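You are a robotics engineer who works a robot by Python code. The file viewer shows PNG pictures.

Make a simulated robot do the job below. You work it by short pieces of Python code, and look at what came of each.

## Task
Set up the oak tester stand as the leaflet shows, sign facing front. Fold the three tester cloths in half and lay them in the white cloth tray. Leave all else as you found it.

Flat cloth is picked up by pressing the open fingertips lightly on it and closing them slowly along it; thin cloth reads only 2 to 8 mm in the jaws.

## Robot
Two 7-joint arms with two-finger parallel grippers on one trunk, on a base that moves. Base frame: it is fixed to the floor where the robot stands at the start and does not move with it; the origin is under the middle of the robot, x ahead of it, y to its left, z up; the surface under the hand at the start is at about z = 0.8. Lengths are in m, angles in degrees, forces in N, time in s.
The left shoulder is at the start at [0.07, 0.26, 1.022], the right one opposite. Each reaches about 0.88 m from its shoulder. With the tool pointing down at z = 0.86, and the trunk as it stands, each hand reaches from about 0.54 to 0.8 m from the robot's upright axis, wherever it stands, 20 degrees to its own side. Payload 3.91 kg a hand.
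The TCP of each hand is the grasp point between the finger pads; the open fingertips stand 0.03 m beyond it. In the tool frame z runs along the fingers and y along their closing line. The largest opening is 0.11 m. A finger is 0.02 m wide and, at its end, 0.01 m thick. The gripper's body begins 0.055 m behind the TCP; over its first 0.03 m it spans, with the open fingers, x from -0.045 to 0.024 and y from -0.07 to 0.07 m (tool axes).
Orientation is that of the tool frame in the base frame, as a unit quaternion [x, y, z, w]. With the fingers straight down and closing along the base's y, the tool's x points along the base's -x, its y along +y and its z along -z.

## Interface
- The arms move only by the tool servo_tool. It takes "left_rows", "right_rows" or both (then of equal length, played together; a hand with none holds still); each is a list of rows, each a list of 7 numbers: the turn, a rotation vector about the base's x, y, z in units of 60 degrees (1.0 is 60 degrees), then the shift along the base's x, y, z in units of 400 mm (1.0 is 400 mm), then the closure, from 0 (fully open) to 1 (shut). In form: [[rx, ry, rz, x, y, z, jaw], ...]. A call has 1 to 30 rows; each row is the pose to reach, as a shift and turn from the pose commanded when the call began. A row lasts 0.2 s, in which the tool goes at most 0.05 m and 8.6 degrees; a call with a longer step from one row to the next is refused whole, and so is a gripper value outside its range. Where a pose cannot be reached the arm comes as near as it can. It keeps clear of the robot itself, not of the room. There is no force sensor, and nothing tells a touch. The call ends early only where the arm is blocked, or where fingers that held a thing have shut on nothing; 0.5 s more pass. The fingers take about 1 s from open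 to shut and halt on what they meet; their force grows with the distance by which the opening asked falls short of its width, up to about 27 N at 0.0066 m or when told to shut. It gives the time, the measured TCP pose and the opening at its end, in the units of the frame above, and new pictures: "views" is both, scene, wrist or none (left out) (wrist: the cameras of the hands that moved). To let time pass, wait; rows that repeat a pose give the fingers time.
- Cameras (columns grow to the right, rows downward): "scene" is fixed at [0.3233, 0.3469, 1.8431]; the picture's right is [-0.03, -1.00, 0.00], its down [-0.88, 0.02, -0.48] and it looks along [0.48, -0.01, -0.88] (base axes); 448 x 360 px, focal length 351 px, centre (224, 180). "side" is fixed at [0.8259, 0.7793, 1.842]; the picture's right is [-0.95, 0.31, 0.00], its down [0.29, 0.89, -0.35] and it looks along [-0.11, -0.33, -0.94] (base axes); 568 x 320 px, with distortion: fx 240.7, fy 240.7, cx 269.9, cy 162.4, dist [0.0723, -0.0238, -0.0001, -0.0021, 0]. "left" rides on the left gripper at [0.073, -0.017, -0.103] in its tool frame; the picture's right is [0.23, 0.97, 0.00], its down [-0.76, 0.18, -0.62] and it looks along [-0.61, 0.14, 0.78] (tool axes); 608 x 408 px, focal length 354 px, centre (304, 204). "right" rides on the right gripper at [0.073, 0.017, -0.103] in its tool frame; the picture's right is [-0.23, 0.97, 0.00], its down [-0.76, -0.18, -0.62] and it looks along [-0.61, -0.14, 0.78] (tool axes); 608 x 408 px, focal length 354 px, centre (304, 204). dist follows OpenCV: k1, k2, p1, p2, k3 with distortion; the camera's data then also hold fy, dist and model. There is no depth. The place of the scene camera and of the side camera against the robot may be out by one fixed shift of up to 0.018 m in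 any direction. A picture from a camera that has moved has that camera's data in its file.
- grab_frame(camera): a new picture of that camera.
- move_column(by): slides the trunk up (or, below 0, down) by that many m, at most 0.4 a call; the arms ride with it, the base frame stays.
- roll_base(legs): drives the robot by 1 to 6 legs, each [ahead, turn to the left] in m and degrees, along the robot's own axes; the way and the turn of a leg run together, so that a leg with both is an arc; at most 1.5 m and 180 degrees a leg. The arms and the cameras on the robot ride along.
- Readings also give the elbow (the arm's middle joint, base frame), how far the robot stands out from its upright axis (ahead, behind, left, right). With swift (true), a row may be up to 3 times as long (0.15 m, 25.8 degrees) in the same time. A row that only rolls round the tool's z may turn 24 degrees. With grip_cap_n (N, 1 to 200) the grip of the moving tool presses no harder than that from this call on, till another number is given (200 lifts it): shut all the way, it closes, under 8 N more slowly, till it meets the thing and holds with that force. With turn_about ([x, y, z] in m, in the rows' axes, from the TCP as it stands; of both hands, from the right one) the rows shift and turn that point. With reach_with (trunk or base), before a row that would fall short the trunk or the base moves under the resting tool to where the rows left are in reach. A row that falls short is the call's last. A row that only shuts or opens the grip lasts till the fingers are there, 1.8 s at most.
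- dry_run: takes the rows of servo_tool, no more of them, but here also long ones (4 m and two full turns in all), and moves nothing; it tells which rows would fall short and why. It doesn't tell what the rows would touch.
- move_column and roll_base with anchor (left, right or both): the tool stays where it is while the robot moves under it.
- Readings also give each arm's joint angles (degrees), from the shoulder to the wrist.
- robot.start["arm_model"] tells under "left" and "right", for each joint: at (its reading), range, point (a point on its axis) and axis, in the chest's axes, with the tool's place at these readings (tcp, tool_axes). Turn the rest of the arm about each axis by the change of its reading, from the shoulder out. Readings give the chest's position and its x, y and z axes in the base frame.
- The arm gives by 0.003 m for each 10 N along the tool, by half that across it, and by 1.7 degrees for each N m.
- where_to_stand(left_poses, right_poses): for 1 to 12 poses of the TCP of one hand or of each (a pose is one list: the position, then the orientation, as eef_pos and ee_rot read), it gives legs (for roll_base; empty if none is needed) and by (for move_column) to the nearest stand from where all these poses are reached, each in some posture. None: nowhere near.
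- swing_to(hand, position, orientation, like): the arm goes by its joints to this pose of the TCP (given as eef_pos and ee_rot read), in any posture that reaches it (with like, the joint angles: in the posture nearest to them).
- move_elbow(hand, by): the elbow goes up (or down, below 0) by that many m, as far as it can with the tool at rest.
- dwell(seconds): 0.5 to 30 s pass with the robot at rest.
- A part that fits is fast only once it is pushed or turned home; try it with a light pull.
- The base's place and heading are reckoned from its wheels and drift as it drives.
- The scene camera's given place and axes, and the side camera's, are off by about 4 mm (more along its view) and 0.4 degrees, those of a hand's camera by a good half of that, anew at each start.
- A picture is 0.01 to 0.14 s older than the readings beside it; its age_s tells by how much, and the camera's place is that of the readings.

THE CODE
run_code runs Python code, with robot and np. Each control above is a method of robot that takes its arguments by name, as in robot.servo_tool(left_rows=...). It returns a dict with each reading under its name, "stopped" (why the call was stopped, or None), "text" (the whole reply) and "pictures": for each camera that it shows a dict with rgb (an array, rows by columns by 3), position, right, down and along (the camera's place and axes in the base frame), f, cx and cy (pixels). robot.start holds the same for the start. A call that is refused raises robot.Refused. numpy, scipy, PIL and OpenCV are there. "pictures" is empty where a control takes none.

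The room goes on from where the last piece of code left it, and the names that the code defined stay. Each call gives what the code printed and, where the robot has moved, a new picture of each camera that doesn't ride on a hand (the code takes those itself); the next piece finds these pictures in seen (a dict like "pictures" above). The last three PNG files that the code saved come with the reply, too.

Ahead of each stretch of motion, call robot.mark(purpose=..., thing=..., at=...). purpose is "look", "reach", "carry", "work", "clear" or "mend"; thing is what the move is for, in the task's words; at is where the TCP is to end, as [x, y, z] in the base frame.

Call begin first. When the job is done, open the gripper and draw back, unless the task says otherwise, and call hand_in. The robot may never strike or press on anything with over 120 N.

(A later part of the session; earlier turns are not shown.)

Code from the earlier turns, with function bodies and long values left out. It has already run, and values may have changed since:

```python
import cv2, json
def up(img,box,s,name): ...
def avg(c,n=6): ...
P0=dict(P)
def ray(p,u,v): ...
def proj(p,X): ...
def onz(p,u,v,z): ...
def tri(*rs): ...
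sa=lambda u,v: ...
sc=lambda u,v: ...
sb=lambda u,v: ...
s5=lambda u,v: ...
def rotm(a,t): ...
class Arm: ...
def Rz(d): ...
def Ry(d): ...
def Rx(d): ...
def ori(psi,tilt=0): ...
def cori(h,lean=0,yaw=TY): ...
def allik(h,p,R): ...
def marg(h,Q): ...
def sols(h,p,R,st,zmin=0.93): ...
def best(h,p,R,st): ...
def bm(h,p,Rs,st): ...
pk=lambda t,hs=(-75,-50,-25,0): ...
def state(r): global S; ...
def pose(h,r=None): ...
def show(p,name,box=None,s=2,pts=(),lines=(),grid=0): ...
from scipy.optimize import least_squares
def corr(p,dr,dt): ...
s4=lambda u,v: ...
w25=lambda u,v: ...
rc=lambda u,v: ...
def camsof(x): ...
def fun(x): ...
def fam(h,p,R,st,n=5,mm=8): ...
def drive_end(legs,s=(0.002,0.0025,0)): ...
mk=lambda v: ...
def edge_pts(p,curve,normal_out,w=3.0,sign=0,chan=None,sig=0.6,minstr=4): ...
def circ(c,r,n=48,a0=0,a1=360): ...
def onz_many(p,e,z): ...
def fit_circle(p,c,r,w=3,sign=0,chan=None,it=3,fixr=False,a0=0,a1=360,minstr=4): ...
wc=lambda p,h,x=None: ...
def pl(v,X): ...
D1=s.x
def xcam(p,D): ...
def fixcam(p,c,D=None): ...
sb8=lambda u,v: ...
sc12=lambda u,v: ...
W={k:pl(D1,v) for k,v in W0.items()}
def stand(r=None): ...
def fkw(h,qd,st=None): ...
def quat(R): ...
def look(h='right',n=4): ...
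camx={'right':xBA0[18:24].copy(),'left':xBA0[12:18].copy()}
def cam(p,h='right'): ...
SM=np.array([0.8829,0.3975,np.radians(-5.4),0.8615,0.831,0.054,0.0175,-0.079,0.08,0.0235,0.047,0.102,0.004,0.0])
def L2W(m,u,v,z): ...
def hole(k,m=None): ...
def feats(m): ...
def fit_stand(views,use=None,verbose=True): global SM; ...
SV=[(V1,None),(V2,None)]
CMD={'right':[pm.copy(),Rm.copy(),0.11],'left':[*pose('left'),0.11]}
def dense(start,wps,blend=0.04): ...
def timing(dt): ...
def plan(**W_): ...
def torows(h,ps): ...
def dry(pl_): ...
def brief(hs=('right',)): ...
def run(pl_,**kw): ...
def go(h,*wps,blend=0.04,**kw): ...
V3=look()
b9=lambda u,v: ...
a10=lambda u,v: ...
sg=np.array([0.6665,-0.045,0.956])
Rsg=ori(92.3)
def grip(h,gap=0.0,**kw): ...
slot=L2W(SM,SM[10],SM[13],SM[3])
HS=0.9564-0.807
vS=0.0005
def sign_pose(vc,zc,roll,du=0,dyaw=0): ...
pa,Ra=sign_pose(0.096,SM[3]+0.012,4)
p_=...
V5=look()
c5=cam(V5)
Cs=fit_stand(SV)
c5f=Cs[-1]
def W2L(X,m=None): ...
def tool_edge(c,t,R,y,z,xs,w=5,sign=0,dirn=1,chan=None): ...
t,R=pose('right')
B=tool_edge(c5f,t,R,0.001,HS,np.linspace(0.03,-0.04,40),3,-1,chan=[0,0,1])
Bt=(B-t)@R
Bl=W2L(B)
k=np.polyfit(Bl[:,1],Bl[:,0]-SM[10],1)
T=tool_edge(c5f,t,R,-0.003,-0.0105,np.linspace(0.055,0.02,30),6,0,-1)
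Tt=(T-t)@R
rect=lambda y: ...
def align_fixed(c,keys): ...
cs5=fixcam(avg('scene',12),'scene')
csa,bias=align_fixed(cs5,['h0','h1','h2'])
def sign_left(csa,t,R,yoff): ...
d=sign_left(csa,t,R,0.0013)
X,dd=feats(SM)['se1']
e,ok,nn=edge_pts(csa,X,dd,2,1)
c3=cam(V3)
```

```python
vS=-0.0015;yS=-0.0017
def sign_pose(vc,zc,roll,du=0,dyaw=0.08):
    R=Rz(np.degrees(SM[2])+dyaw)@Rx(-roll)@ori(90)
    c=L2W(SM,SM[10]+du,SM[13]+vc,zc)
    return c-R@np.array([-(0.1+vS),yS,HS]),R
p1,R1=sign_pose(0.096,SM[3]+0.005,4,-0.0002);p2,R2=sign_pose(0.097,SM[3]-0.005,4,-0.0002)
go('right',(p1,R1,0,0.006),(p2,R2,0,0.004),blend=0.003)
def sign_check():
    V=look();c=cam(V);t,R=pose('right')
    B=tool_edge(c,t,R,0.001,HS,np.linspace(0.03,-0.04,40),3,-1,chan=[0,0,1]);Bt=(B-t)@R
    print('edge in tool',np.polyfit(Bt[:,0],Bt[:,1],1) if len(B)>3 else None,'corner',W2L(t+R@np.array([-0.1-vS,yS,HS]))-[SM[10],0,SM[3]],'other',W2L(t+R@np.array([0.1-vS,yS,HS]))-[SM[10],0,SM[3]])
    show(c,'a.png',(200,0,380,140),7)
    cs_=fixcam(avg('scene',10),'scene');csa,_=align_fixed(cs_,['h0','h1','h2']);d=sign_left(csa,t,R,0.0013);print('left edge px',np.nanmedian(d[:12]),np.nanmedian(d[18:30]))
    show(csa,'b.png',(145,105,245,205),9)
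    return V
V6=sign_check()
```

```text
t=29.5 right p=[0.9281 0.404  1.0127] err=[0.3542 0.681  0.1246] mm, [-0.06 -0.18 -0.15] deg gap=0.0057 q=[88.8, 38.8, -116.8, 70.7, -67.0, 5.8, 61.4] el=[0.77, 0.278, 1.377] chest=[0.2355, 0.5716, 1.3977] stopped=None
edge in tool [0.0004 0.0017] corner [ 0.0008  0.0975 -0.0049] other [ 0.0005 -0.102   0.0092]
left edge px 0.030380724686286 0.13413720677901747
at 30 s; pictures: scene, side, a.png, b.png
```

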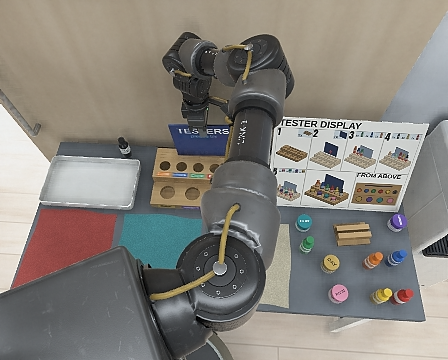

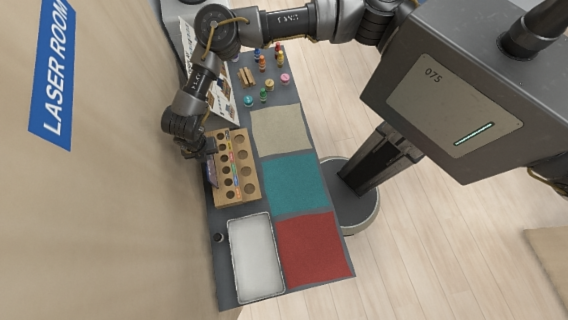

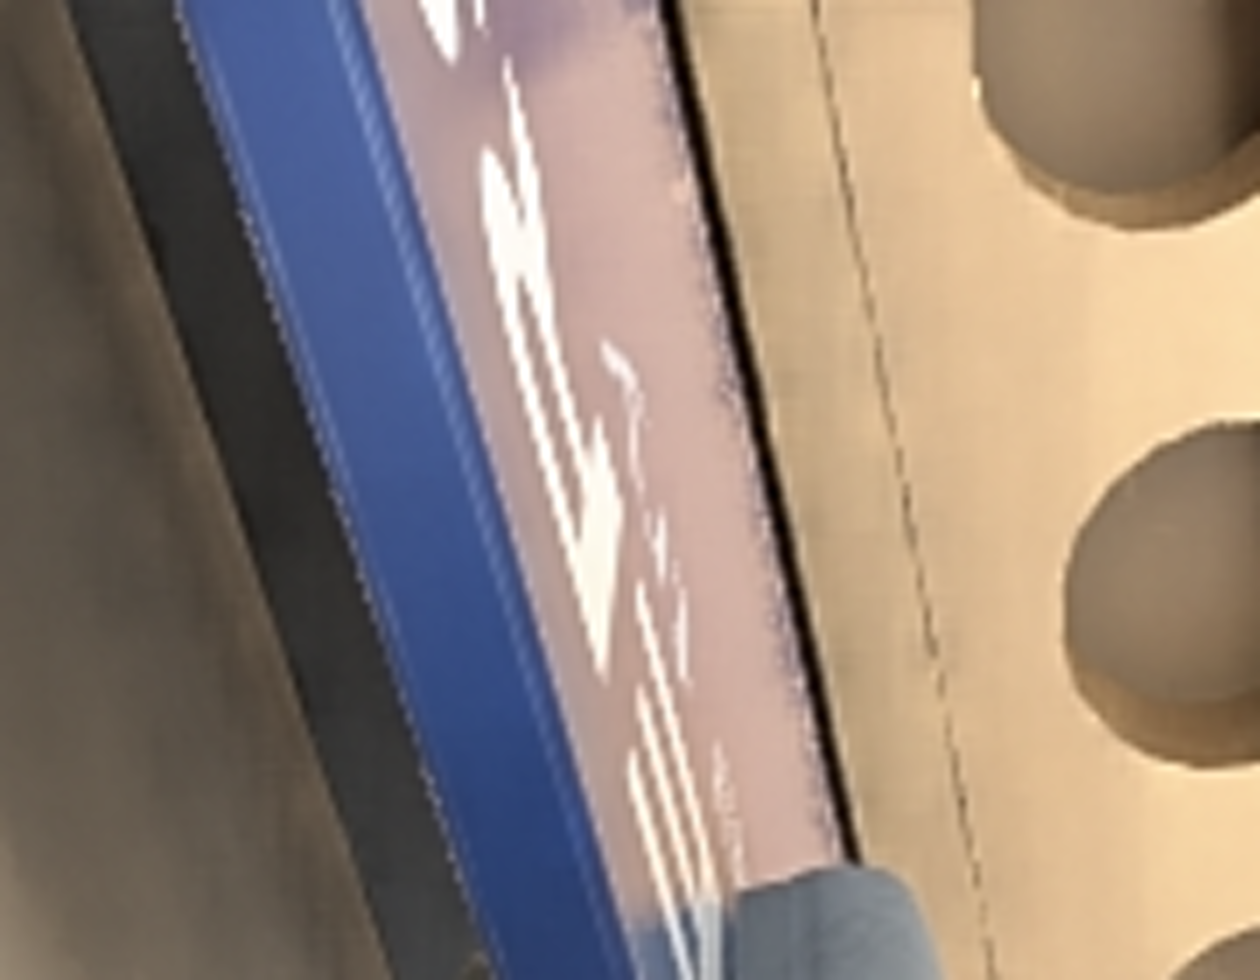

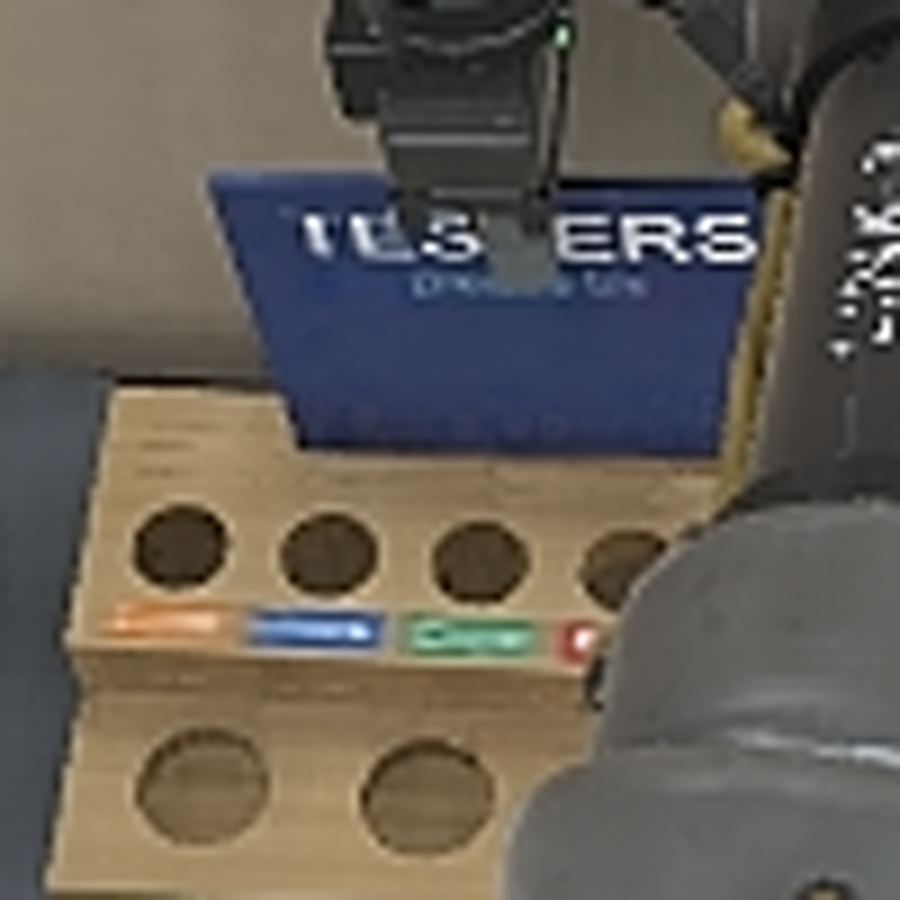

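```python
du=-0.0008
w=[(*sign_pose(0.1003,SM[3]-0.006,3.6,du),0,0.004),(*sign_pose(0.1004,SM[3]-0.006,1.5,du),0,0.004),(*sign_pose(0.1002,SM[3]-0.007,0,du),0,0.004),(*sign_pose(0.0999,SM[3]-0.020,0,du),0,0.005)]
go('right',*w,blend=0.002)
V7=sign_check()
```

```text
t=31.4 right p=[0.9264 0.3959 0.9906] err=[-0.0713  0.2595 -0.4683] mm, [ 0.16 -0.01 -0.16] deg gap=0.0057 q=[85.8, 41.7, -115.5, 70.8, -62.1, 6.1, 59.0] el=[0.764, 0.259, 1.363] chest=[0.2355, 0.5714, 1.3977] stopped=None
edge in tool [-0.0008  0.0003] corner [-0.0006  0.1005 -0.0202] other [-0.0009 -0.0995 -0.0208]
left edge px 0.15304045491231272 0.08171569128917922
at 31 s; pictures: scene, side, a.png, b.png
```

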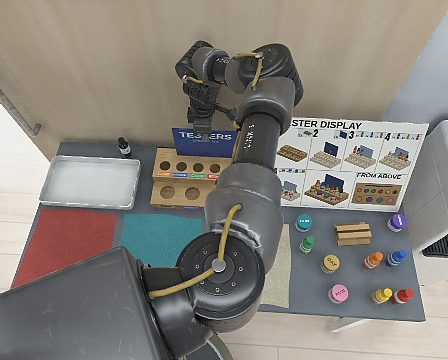

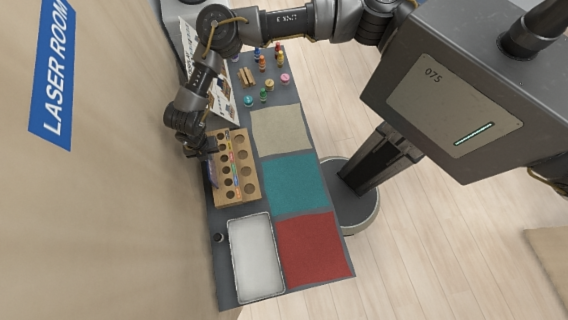

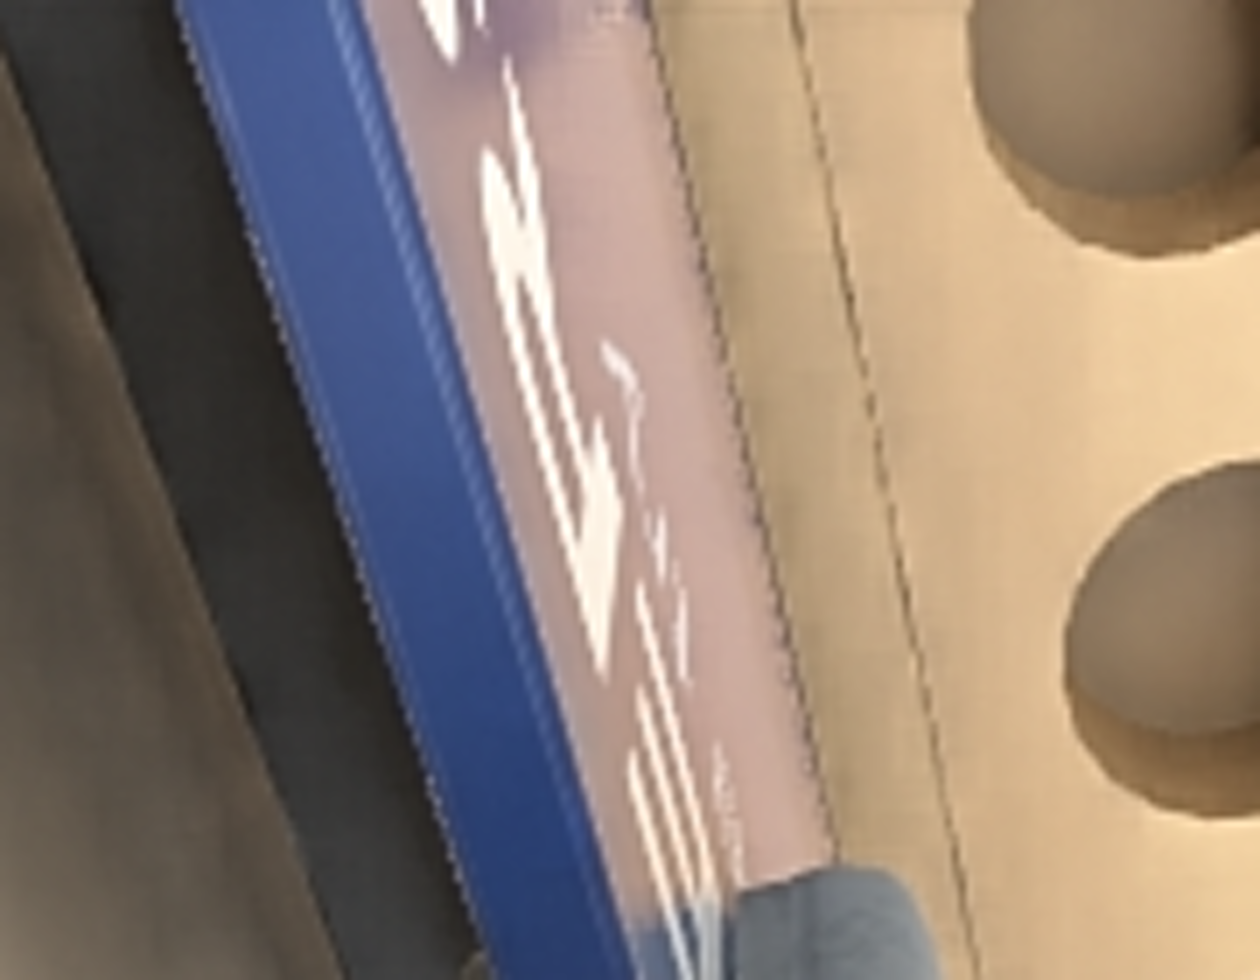

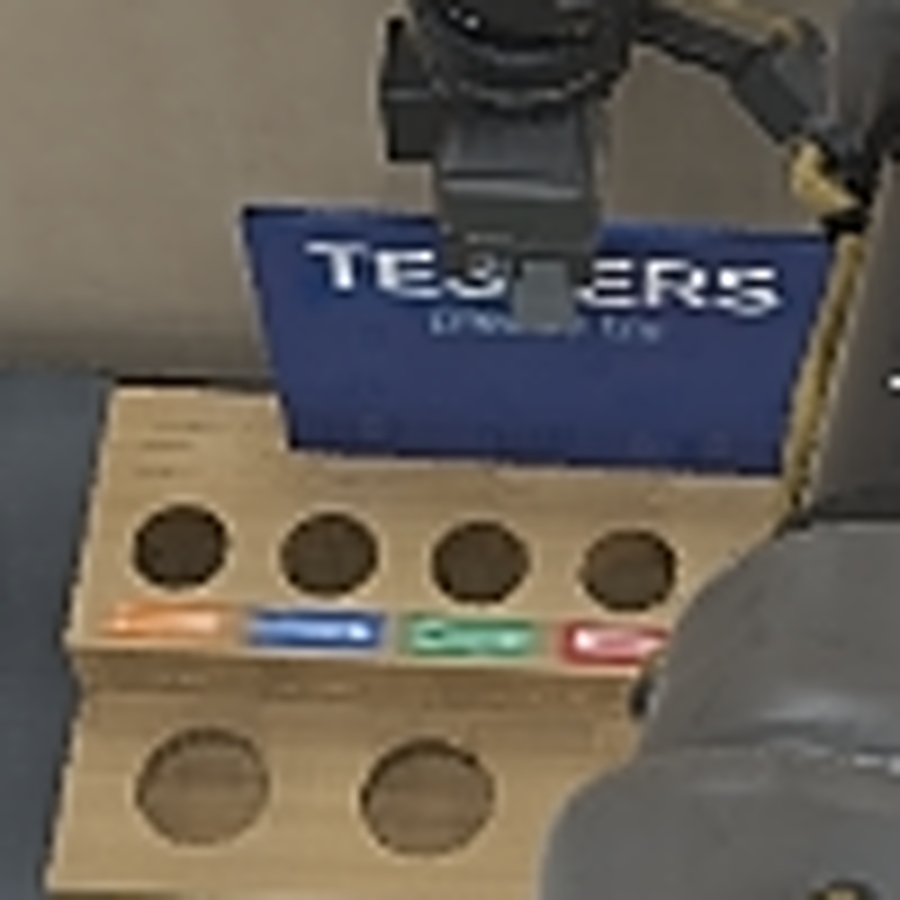

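```python
robot.mark(purpose='work',thing='sign',at=sign_pose(0.0999,SM[3]-0.031,0,-0.0005)[0].tolist())
go('right',(*sign_pose(0.0998,SM[3]-0.031,0,-0.0005),0,0.004))
V8=sign_check()
```

```text
t=32.6 right p=[0.9264 0.3959 0.9884] err=[-0.3612  0.3859  8.3317] mm, [ 0.08 -0.08 -0.16] deg gap=0.0057 q=[85.3, 41.3, -115.5, 69.6, -61.7, 6.3, 58.5] el=[0.765, 0.262, 1.36] chest=[0.2326, 0.5716, 1.398] stopped=None
edge in tool [ 0.0017 -0.0002] corner [-0.0004  0.1003 -0.0225] other [-0.0007 -0.0997 -0.0228]
left edge px 0.12499136110984833 0.1439310176943374
at 33 s; pictures: scene, side, a.png, b.png
```

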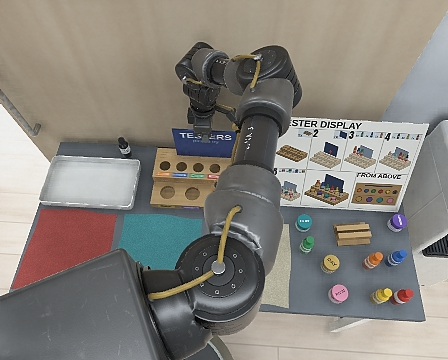

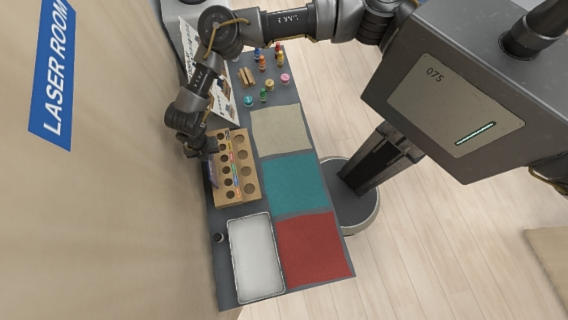

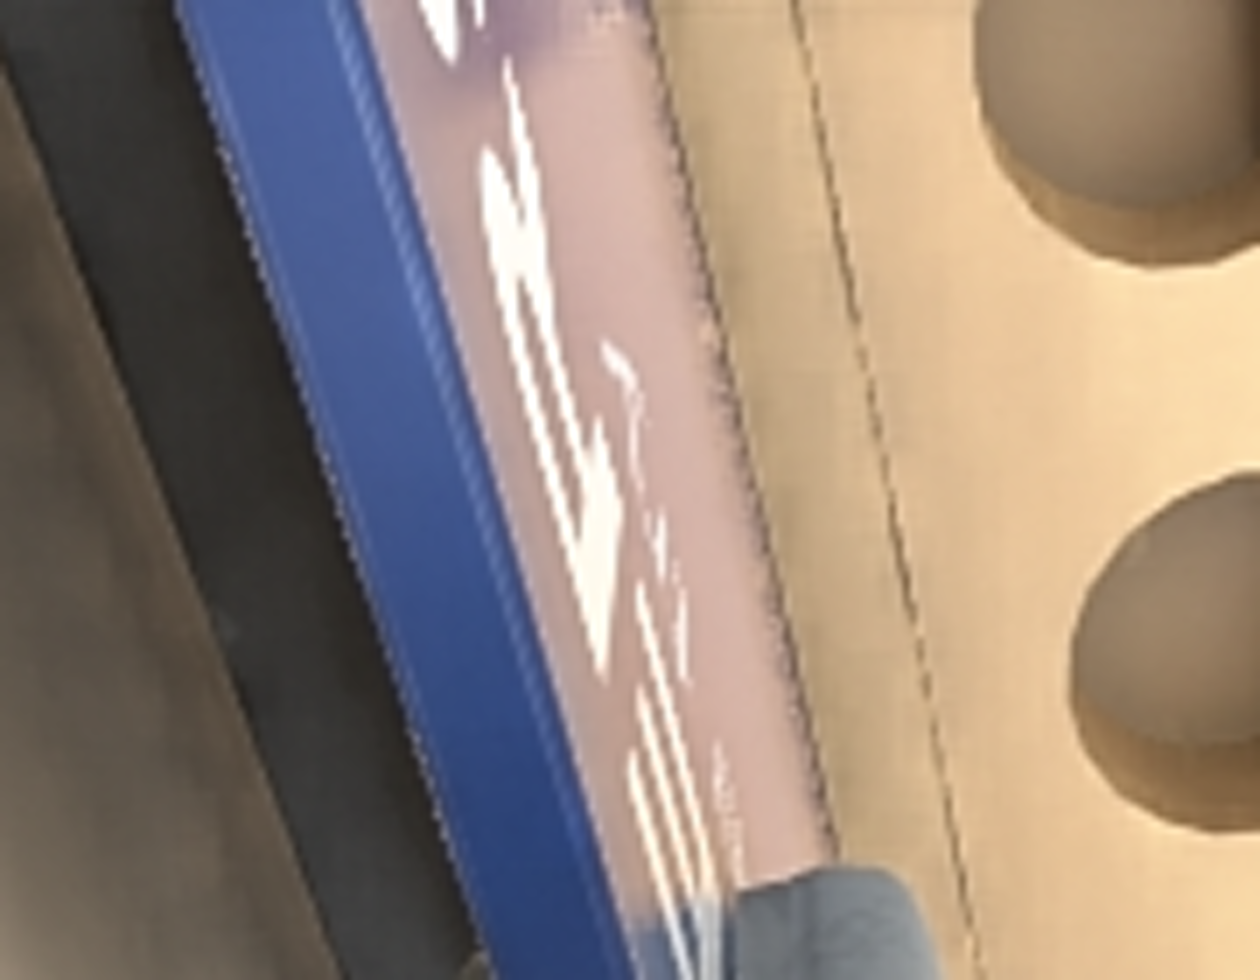

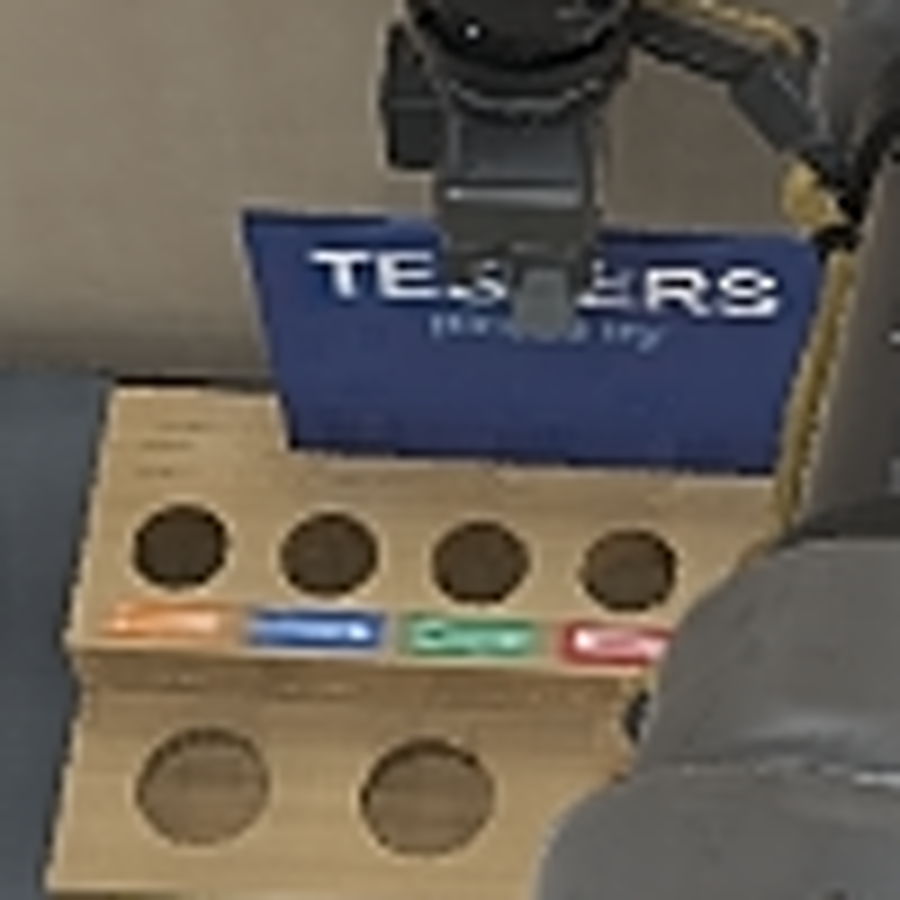

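```python
pS,RS=sign_pose(0.0998,SM[3]-0.0225,0,-0.0005)
robot.mark(purpose='work',thing='sign',at=(pS+[0,0,0.0027]).tolist())
go('right',(pS+[0,0,0.0027],RS,0,0.005))
V9=sign_check()
for V in (V7,V8,V9):
    c=cam(V);print([fit_circle(c,hole(k),SM[6],sign=1)[:2] for k in('h0','h1')],V['position'])
```

```text
t=33.8 right p=[0.927  0.3959 0.991 ] err=[ 0.2388  0.3859 -0.2683] mm, [ 0.08  0.08 -0.16] deg gap=0.0057 q=[85.7, 41.6, -115.2, 70.4, -62.4, 6.1, 58.7] el=[0.764, 0.26, 1.362] chest=[0.2353, 0.5715, 1.3976] stopped=None
edge in tool [-0.0006  0.    ] corner [-0.0002  0.1003 -0.0199] other [-0.0005 -0.0997 -0.0202]
left edge px 0.15379983446790207 0.17899489809191932
[(array([0.8933, 0.5312, 0.8617]), np.float64(0.01752939728644058)), (array([0.8886, 0.4778, 0.8617]), np.float64(0.017575423263106692))] [0.9038 0.3242 1.0937]
[(array([0.8937, 0.532 , 0.8617]), np.float64(0.017586805412175138)), (array([0.8889, 0.4784, 0.8617]), np.float64(0.017679947288315713))] [0.9036 0.3242 1.0914]
[(array([0.8933, 0.5324, 0.8617]), np.float64(0.017639557847370823)), (array([0.8886, 0.4787, 0.8617]), np.float64(0.01770308869558352))] [0.9046 0.3242 1.0941]
at 34 s; pictures: scene, side, a.png, b.png
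```

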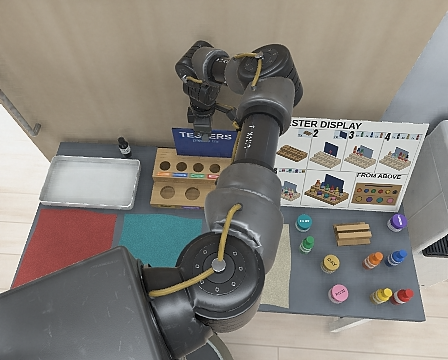

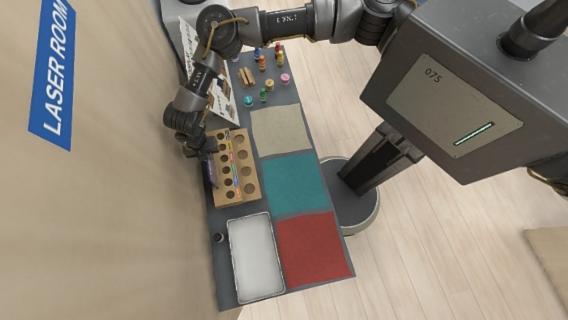

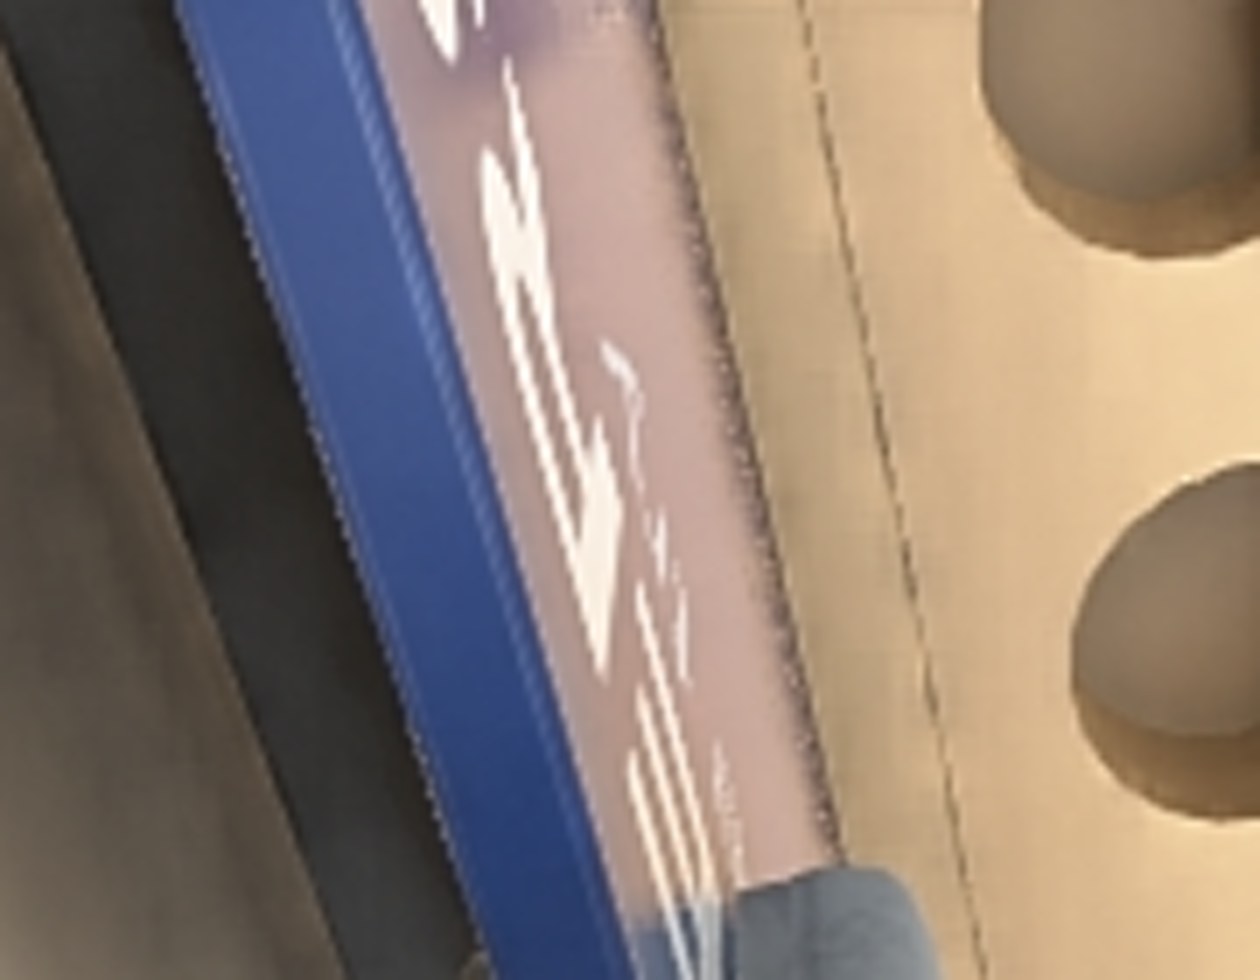

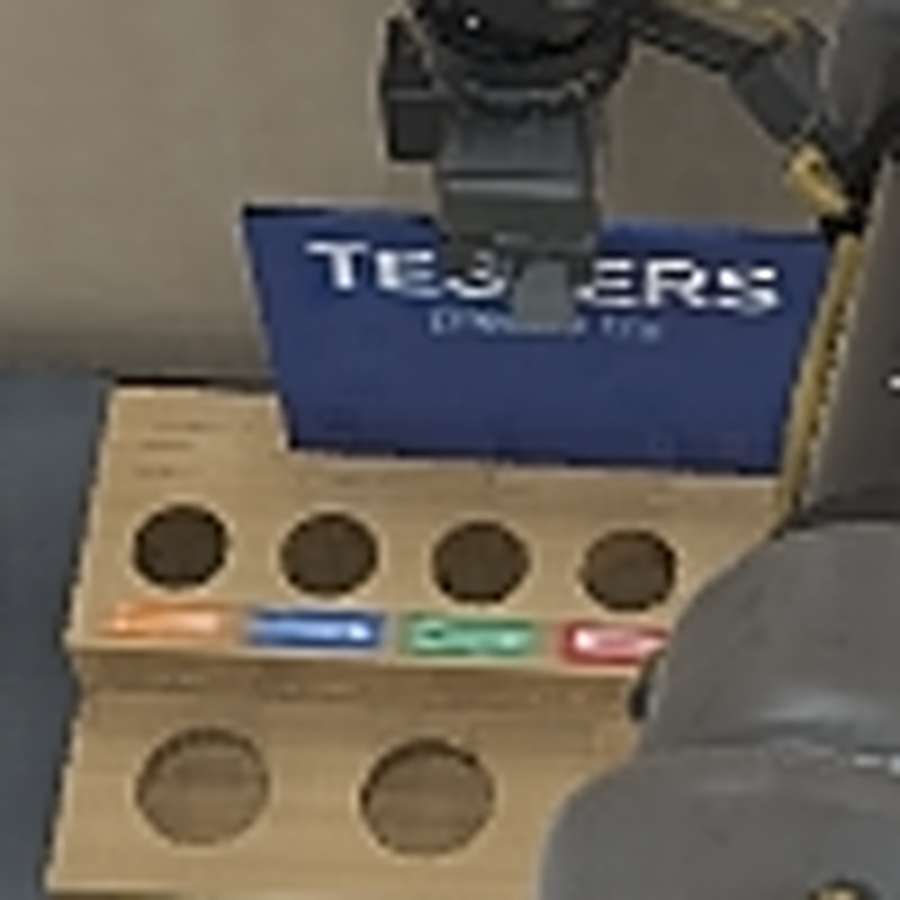

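```python
def pose_to_stand(V,keys,w0=3,pr=(0.3,0.003)):
    c=cam(V);x=np.zeros(6);F=feats(SM)
    for w in (w0,2):
        cc=corr(c,x[:3],x[3:]);ob=[(k,*edge_pts(cc,*F[k],w,1)) for k in keys]
        f=lambda x:np.r_[np.concatenate([(((proj(corr(c,x[:3],x[3:]),F[k][0])-e)*nn).sum(1))[ok]/0.2 for k,e,ok,nn in ob]),x[:3]/np.radians(pr[0]),x[3:]/pr[1]]
        x=least_squares(f,x,loss='cauchy',x_scale=0.001).x
    return corr(c,x[:3],x[3:]),x
for V in (V5,V6,V7,V8,V9):
    cc,x=pose_to_stand(V,['h0','h1','h2','j0','j1'],pr=(0.05,0.003));print(cam(V)['position'],(cc['position']-cam(V)['position'])*1000,np.degrees(x[:3]))
now=avg('scene',20)
def shift(a,b,box):
    x0,y0,x1,y1=box;ga=cv2.cvtColor(a['rgb'],cv2.COLOR_RGB2GRAY).astype(np.float32);gb=cv2.cvtColor(b['rgb'],cv2.COLOR_RGB2GRAY).astype(np.float32)
    M=np.array([[1,0,x0],[0,1,y0]],np.float32);_,M=cv2.findTransformECC(ga[y0:y1,x0:x1],gb,M,cv2.MOTION_TRANSLATION,(3,100,1e-6),None,3);return M[:,2]-[x0,y0]
for ref in (cs5,P0['scene']): print(shift(ref,now,(152,159,212,178)),shift(ref,now,(152,143,170,156)),shift(ref,now,(150,184,200,208)),shift(ref,now,(45,150,140,205)))
```

```text
[0.9062 0.3358 1.1375] [ 0.1567 -0.4915 -0.0043] [-0.0401 -0.0272  0.0883]
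[0.9052 0.3395 1.1206] [ 0.0693 -0.4518  0.1557] [-0.1076 -0.0293  0.0247]
[0.9033 0.3238 1.0935] [0.4062 0.4392 0.9222] [ 0.0019 -0.0453  0.1044]
[0.9031 0.3238 1.0912] [0.0102 0.4849 0.0802] [ 0.0021 -0.0507  0.067 ]
[0.9041 0.3238 1.0939] [ 0.2707  0.4243 -0.2869] [ 0.0041 -0.0635  0.0556]
[ 0.0134 -0.0346] [-0.0513  0.0401] [ 0.0398 -0.0118] [-0.0281 -0.0485]
[ 0.0571 -0.0437] [-0.1731  0.2225] [0.0516 0.0263] [ 0.0737 -0.0492]
at 34 s; pictures: none, as the robot has not moved
```

```python
robot.mark(purpose='work',thing='sign',at=pS.tolist())
du=-0.0006;vc=0.0999
go('right',(*sign_pose(vc,SM[3]+0.007,0,du),0,0.01))
V10=sign_check()
cc,x=pose_to_stand(V10,['h0','h1','h2','j0','j1','sl-1'],pr=(0.05,0.003));print((cc['position']-cam(V10)['position'])*1000)
t,R=pose('right');B=tool_edge(cc,t,R,0.001,HS,np.linspace(0.03,-0.04,40),2,-1,chan=[0,0,1]);Bl=W2L(B);print('front edge rel slot',np.polyfit(Bl[:,1],Bl[:,0]-SM[10],1))
```

```text
t=35.0 right p=[0.9271 0.3957 1.0177] err=[ 0.4295  0.0774 -0.3683] mm, [ 0.08  0.08 -0.16] deg gap=0.0057 q=[88.6, 42.9, -114.3, 73.0, -65.4, 6.3, 59.5] el=[0.764, 0.253, 1.378] chest=[0.2353, 0.5714, 1.3977] stopped=None
edge in tool [-0.0002  0.0016] corner [-0.0001  0.1001  0.0068] other [-0.0004 -0.0999  0.0065]
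left edge px 0.15984158045805685 0.051912449947970576
[0.1773 0.6649 0.2418]
front edge rel slot [ 0.0029 -0.0031]
at 35 s; pictures: scene, side, a.png, b.png
```

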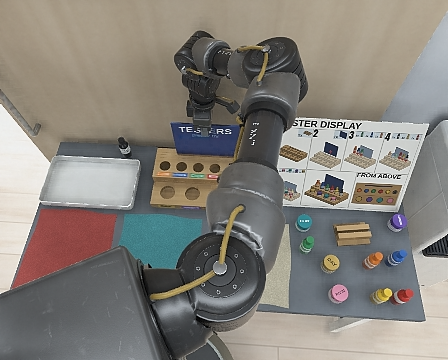

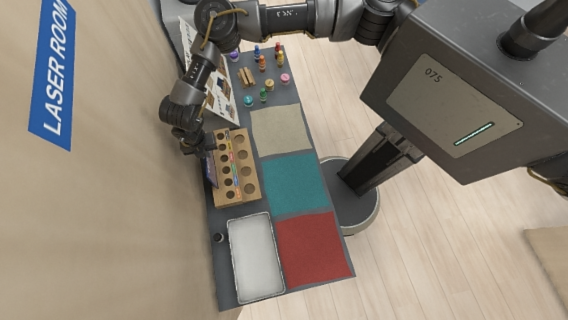

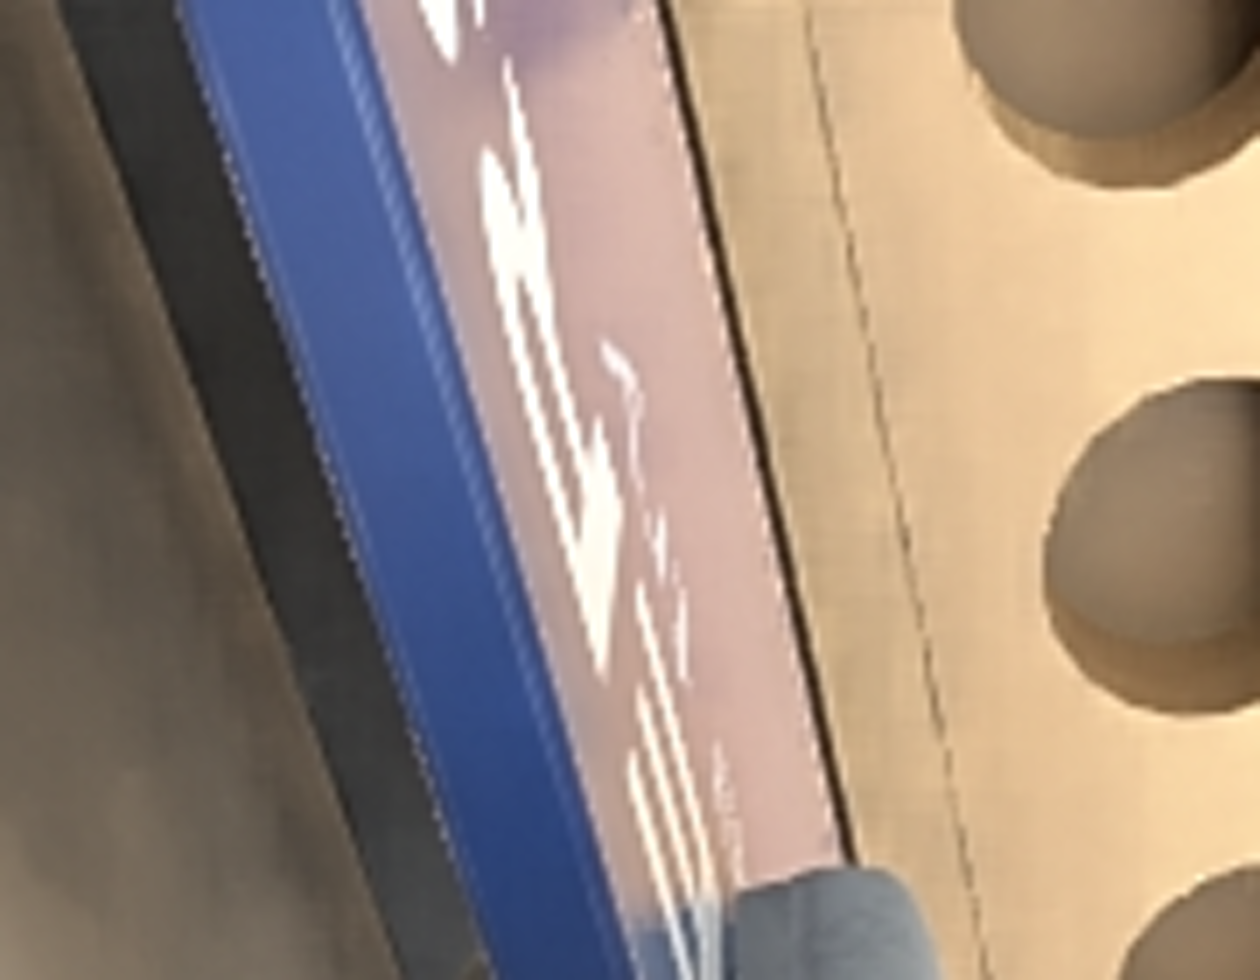

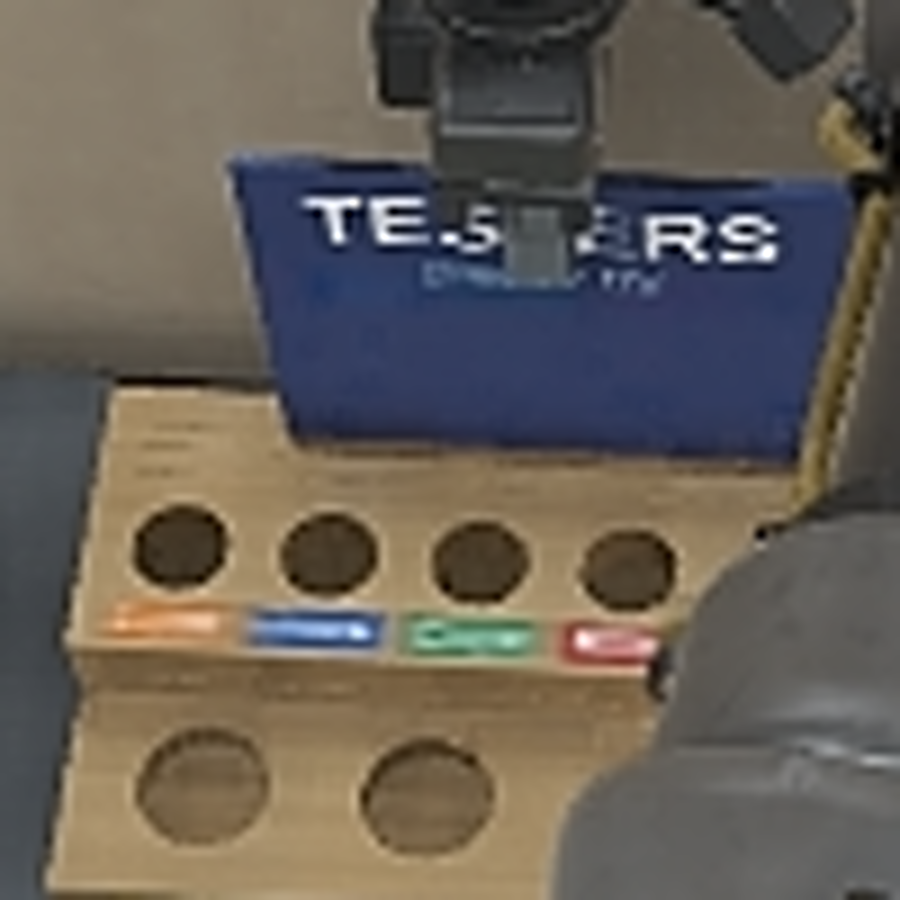

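```python
go('right',(*sign_pose(vc,SM[3]-0.005,0,du),0,0.006))
assert pose('right')[0][2]-CMD['right'][0][2]<0.0015
go('right',(*sign_pose(vc,SM[3]-0.021,0,du),0,0.008),(*sign_pose(vc,SM[3]-0.0345,0,du),0,0.004),blend=0.002)
V11=sign_check()
cc,x=pose_to_stand(V11,['h0','h1','h2','j0','j1'],pr=(0.05,0.003));print(cc['position'])
```

```text
t=36.0 right p=[0.9272 0.3957 1.0062] err=[0.5295 0.0774 0.1317] mm, [ 0.08  0.08 -0.16] deg gap=0.0057 q=[87.2, 42.4, -114.3, 71.9, -64.3, 6.0, 59.0] el=[0.764, 0.255, 1.37] chest=[0.2356, 0.5714, 1.3977] stopped=None
t=37.7 right p=[0.9259 0.3955 0.9883] err=[-0.7705 -0.1226 11.7317] mm, [-0.1  -0.4  -0.23] deg gap=0.0057 q=[85.5, 41.2, -116.2, 69.7, -61.1, 6.4, 58.8] el=[0.765, 0.262, 1.361] chest=[0.2311, 0.5719, 1.398] stopped=None
edge in tool [ 0.0056 -0.    ] corner [ 0.0001  0.0994 -0.0229] other [-0.0004 -0.1006 -0.0226]
left edge px 0.1740022470753806 0.14665038875530267
[0.9023 0.324  1.0913]
at 38 s; pictures: scene, side, a.png, b.png
```

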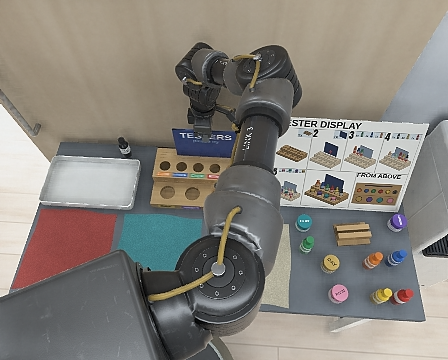

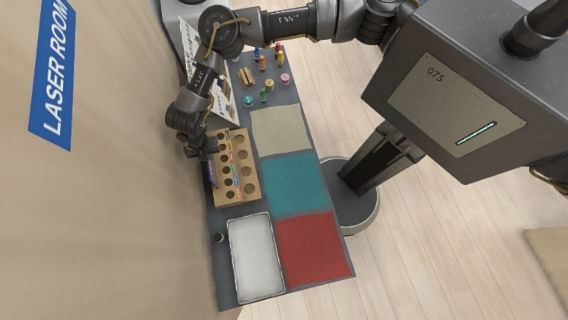

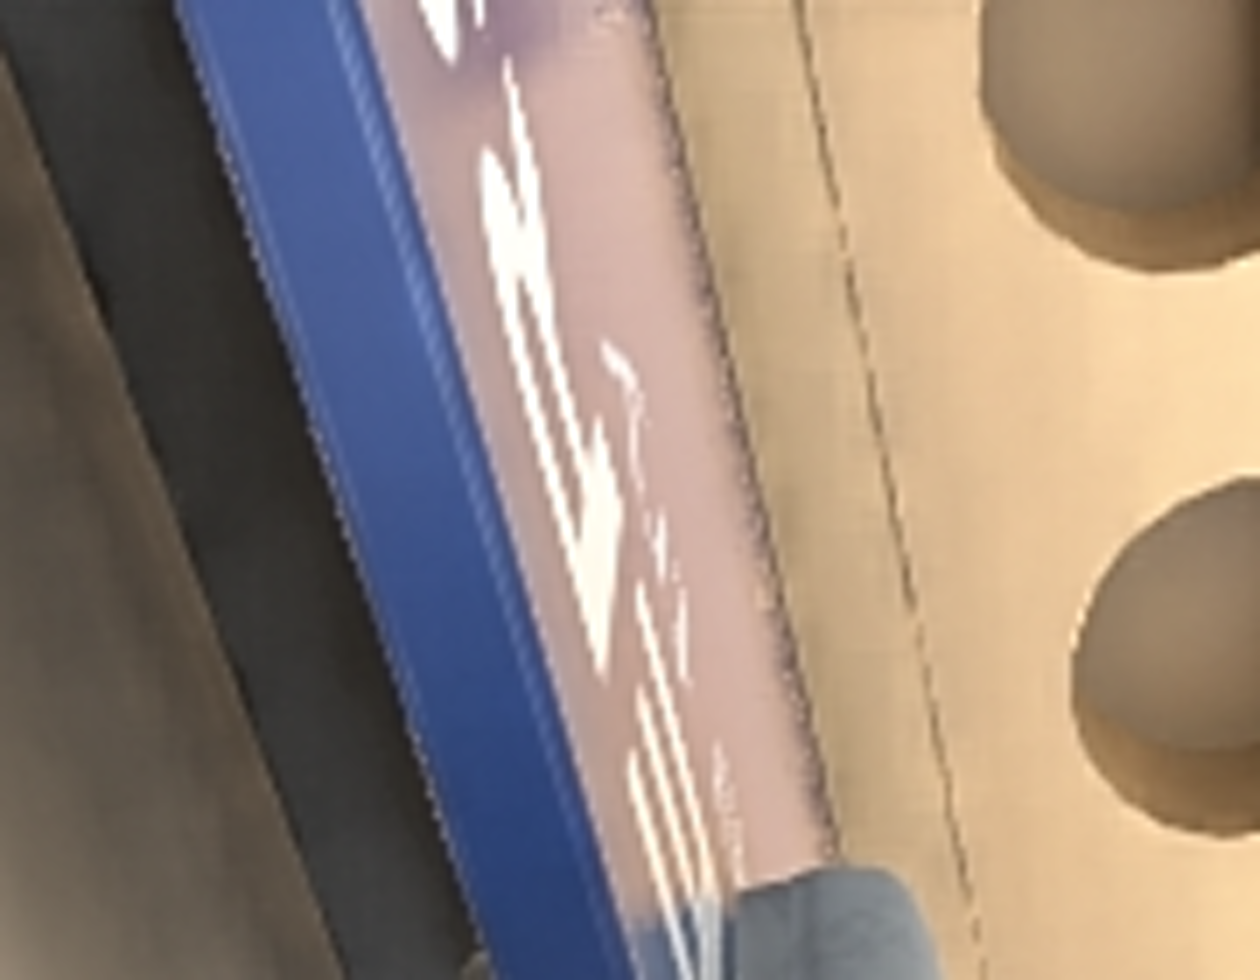

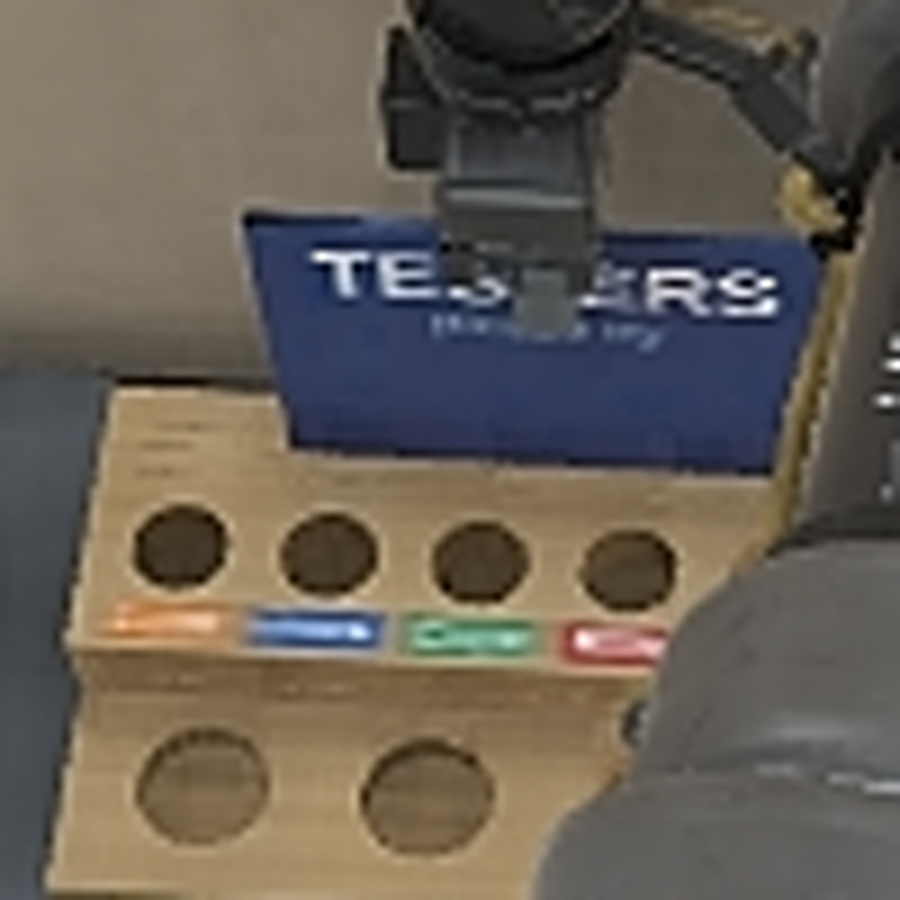

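```python
ycam=np.array([0.9735,-0.179,-0.1428])
def fit_stand(views,verbose=True):
    global SM
    n=len(views); x=np.r_[SM,camx['right'],np.zeros(6*n)]
    def cams_(x): return [corr(corr(v[0],x[14:17],x[17:20]),x[20+6*i:23+6*i],x[23+6*i:26+6*i]) for i,v in enumerate(views)]
    for w in (5,3,2):
        F=feats(x[:14]);ob=[]
        for i,c in enumerate(cams_(x)):
            for k,(X,d) in F.items():
                if views[i][1] is not None and k not in views[i][1]: continue
                e,ok,nn=edge_pts(c,X,d,w,1)
                if ok.sum()>2: ob.append((i,k,e,ok,nn))
        def f(x):
            F=feats(x[:14]);C=cams_(x);return np.concatenate([((proj(C[i],F[k][0])-e)*nn).sum(1)[ok]/0.5 for i,k,e,ok,nn in ob])
        def prior(x):
            return np.r_[x[14:17]/np.radians(0.2),x[17:20]/0.0015,(x[17:20]@ycam-0.00175)/0.0003,(x[20:].reshape(-1,6)/np.r_[[np.radians(0.06)]*3,[0.0004]*3]).ravel(),(x[3]-0.8617)/0.002,(x[5]-0.054)/0.0001]
        def g(x):
            r=f(x); return np.r_[np.sign(r)*np.sqrt(np.log1p(r*r)),prior(x)]
        x=least_squares(g,x,x_scale=0.001).x
    SM=x[:14].copy();camx['right']=x[14:20].copy()
    if verbose:
        print('SM',SM,'yaw',np.degrees(SM[2]));print('cam',np.degrees(x[14:17]),x[17:20]*1000);print((x[20:].reshape(-1,6)*np.r_[[57.3]*3,[1000]*3]).round(2));print('med px',np.median(np.abs(f(x)))*0.5)
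    return cams_(x)
pSeat,RSeat=sign_pose(vc,SM[3]-0.0228,0,du)
SV.append((V10,['h0','h1','h2','j0','j1']))
Cs=fit_stand(SV)
c0=cam(P0['right'])
for k,uv in (('orange',rc(404,386)),('yellow',w25(477,84)),('red',w25(225,131))):
    f=fit_circle(c0,onz(c0,*uv,0.8908),0.01,w=3,minstr=2);print(k,f,pl(D1,f[0]))
oc=fit_circle(c0,onz(c0,*rc(404,386),0.8908),0.01,w=3,minstr=2)[0]
L=[circ([oc[0],oc[1],z],r)[0] for z,r in ((0.8908,0.01),(0.869,0.01),(0.858,0.0158),(0.801,0.0158))]
show(c0,'a.png',(215,100,305,210),10,lines=L);show(c0,'b.png',(215,100,305,210),10)
def bpose(top,psi,tilt=20,d=0.010,g=0.020):
    R=ori(psi,tilt);return np.array(top,float)-[0,0,d]-g*R[:,2],R
for psi in (-5,-25,-45):
    p,R=bpose(W['green'],psi)
    p_=plan(right=[(pSeat,RSeat,0),(pSeat+[0,0,0.06],RSeat,0.04),((0.76,0.27,1.05),ori(35,10),0.045),(p+[0,0,0.05],R,0.045)],blend=0.06)
    print(psi,len(p_['right']),dry(p_)['text'])
```

```text
SM [ 0.881   0.3984 -0.0902  0.8617  0.8295  0.054   0.0176 -0.0789  0.0799  0.0236  0.047   0.1012  0.004  -0.0001] yaw -5.167682033123964
cam [ 0.0517  0.0633 -0.2017] [ 1.5057 -0.6153 -0.5531]
[[-0.   -0.04  0.04 -0.02  0.01 -0.12]
 [ 0.03  0.14 -0.13  0.32  0.04  0.23]
 [-0.01 -0.03  0.05 -0.19 -0.21 -0.38]
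 [-0.01 -0.06  0.02 -0.17  0.15  0.26]]
med px 0.09482227354750031
orange (array([ 0.5821, -0.077 ,  0.8908]), np.float64(0.010313582216491816), 60, 0.15264008850600796) [ 0.5678 -0.0733  0.8908]
yellow (array([ 0.4844, -0.0769,  0.8908]), np.float64(0.010271755755459631), 59, 0.06178668530639267) [ 0.4701 -0.0727  0.8908]
red (array([ 0.4808, -0.1321,  0.8908]), np.float64(0.010184902824463493), 60, 0.13360791993622703) [ 0.4662 -0.1279  0.8908]
-5 16 every row is in reach
-25 19 every row is in reach
-45 21 every row is in reach
at 38 s; pictures: scene, side, a.png, b.png
```

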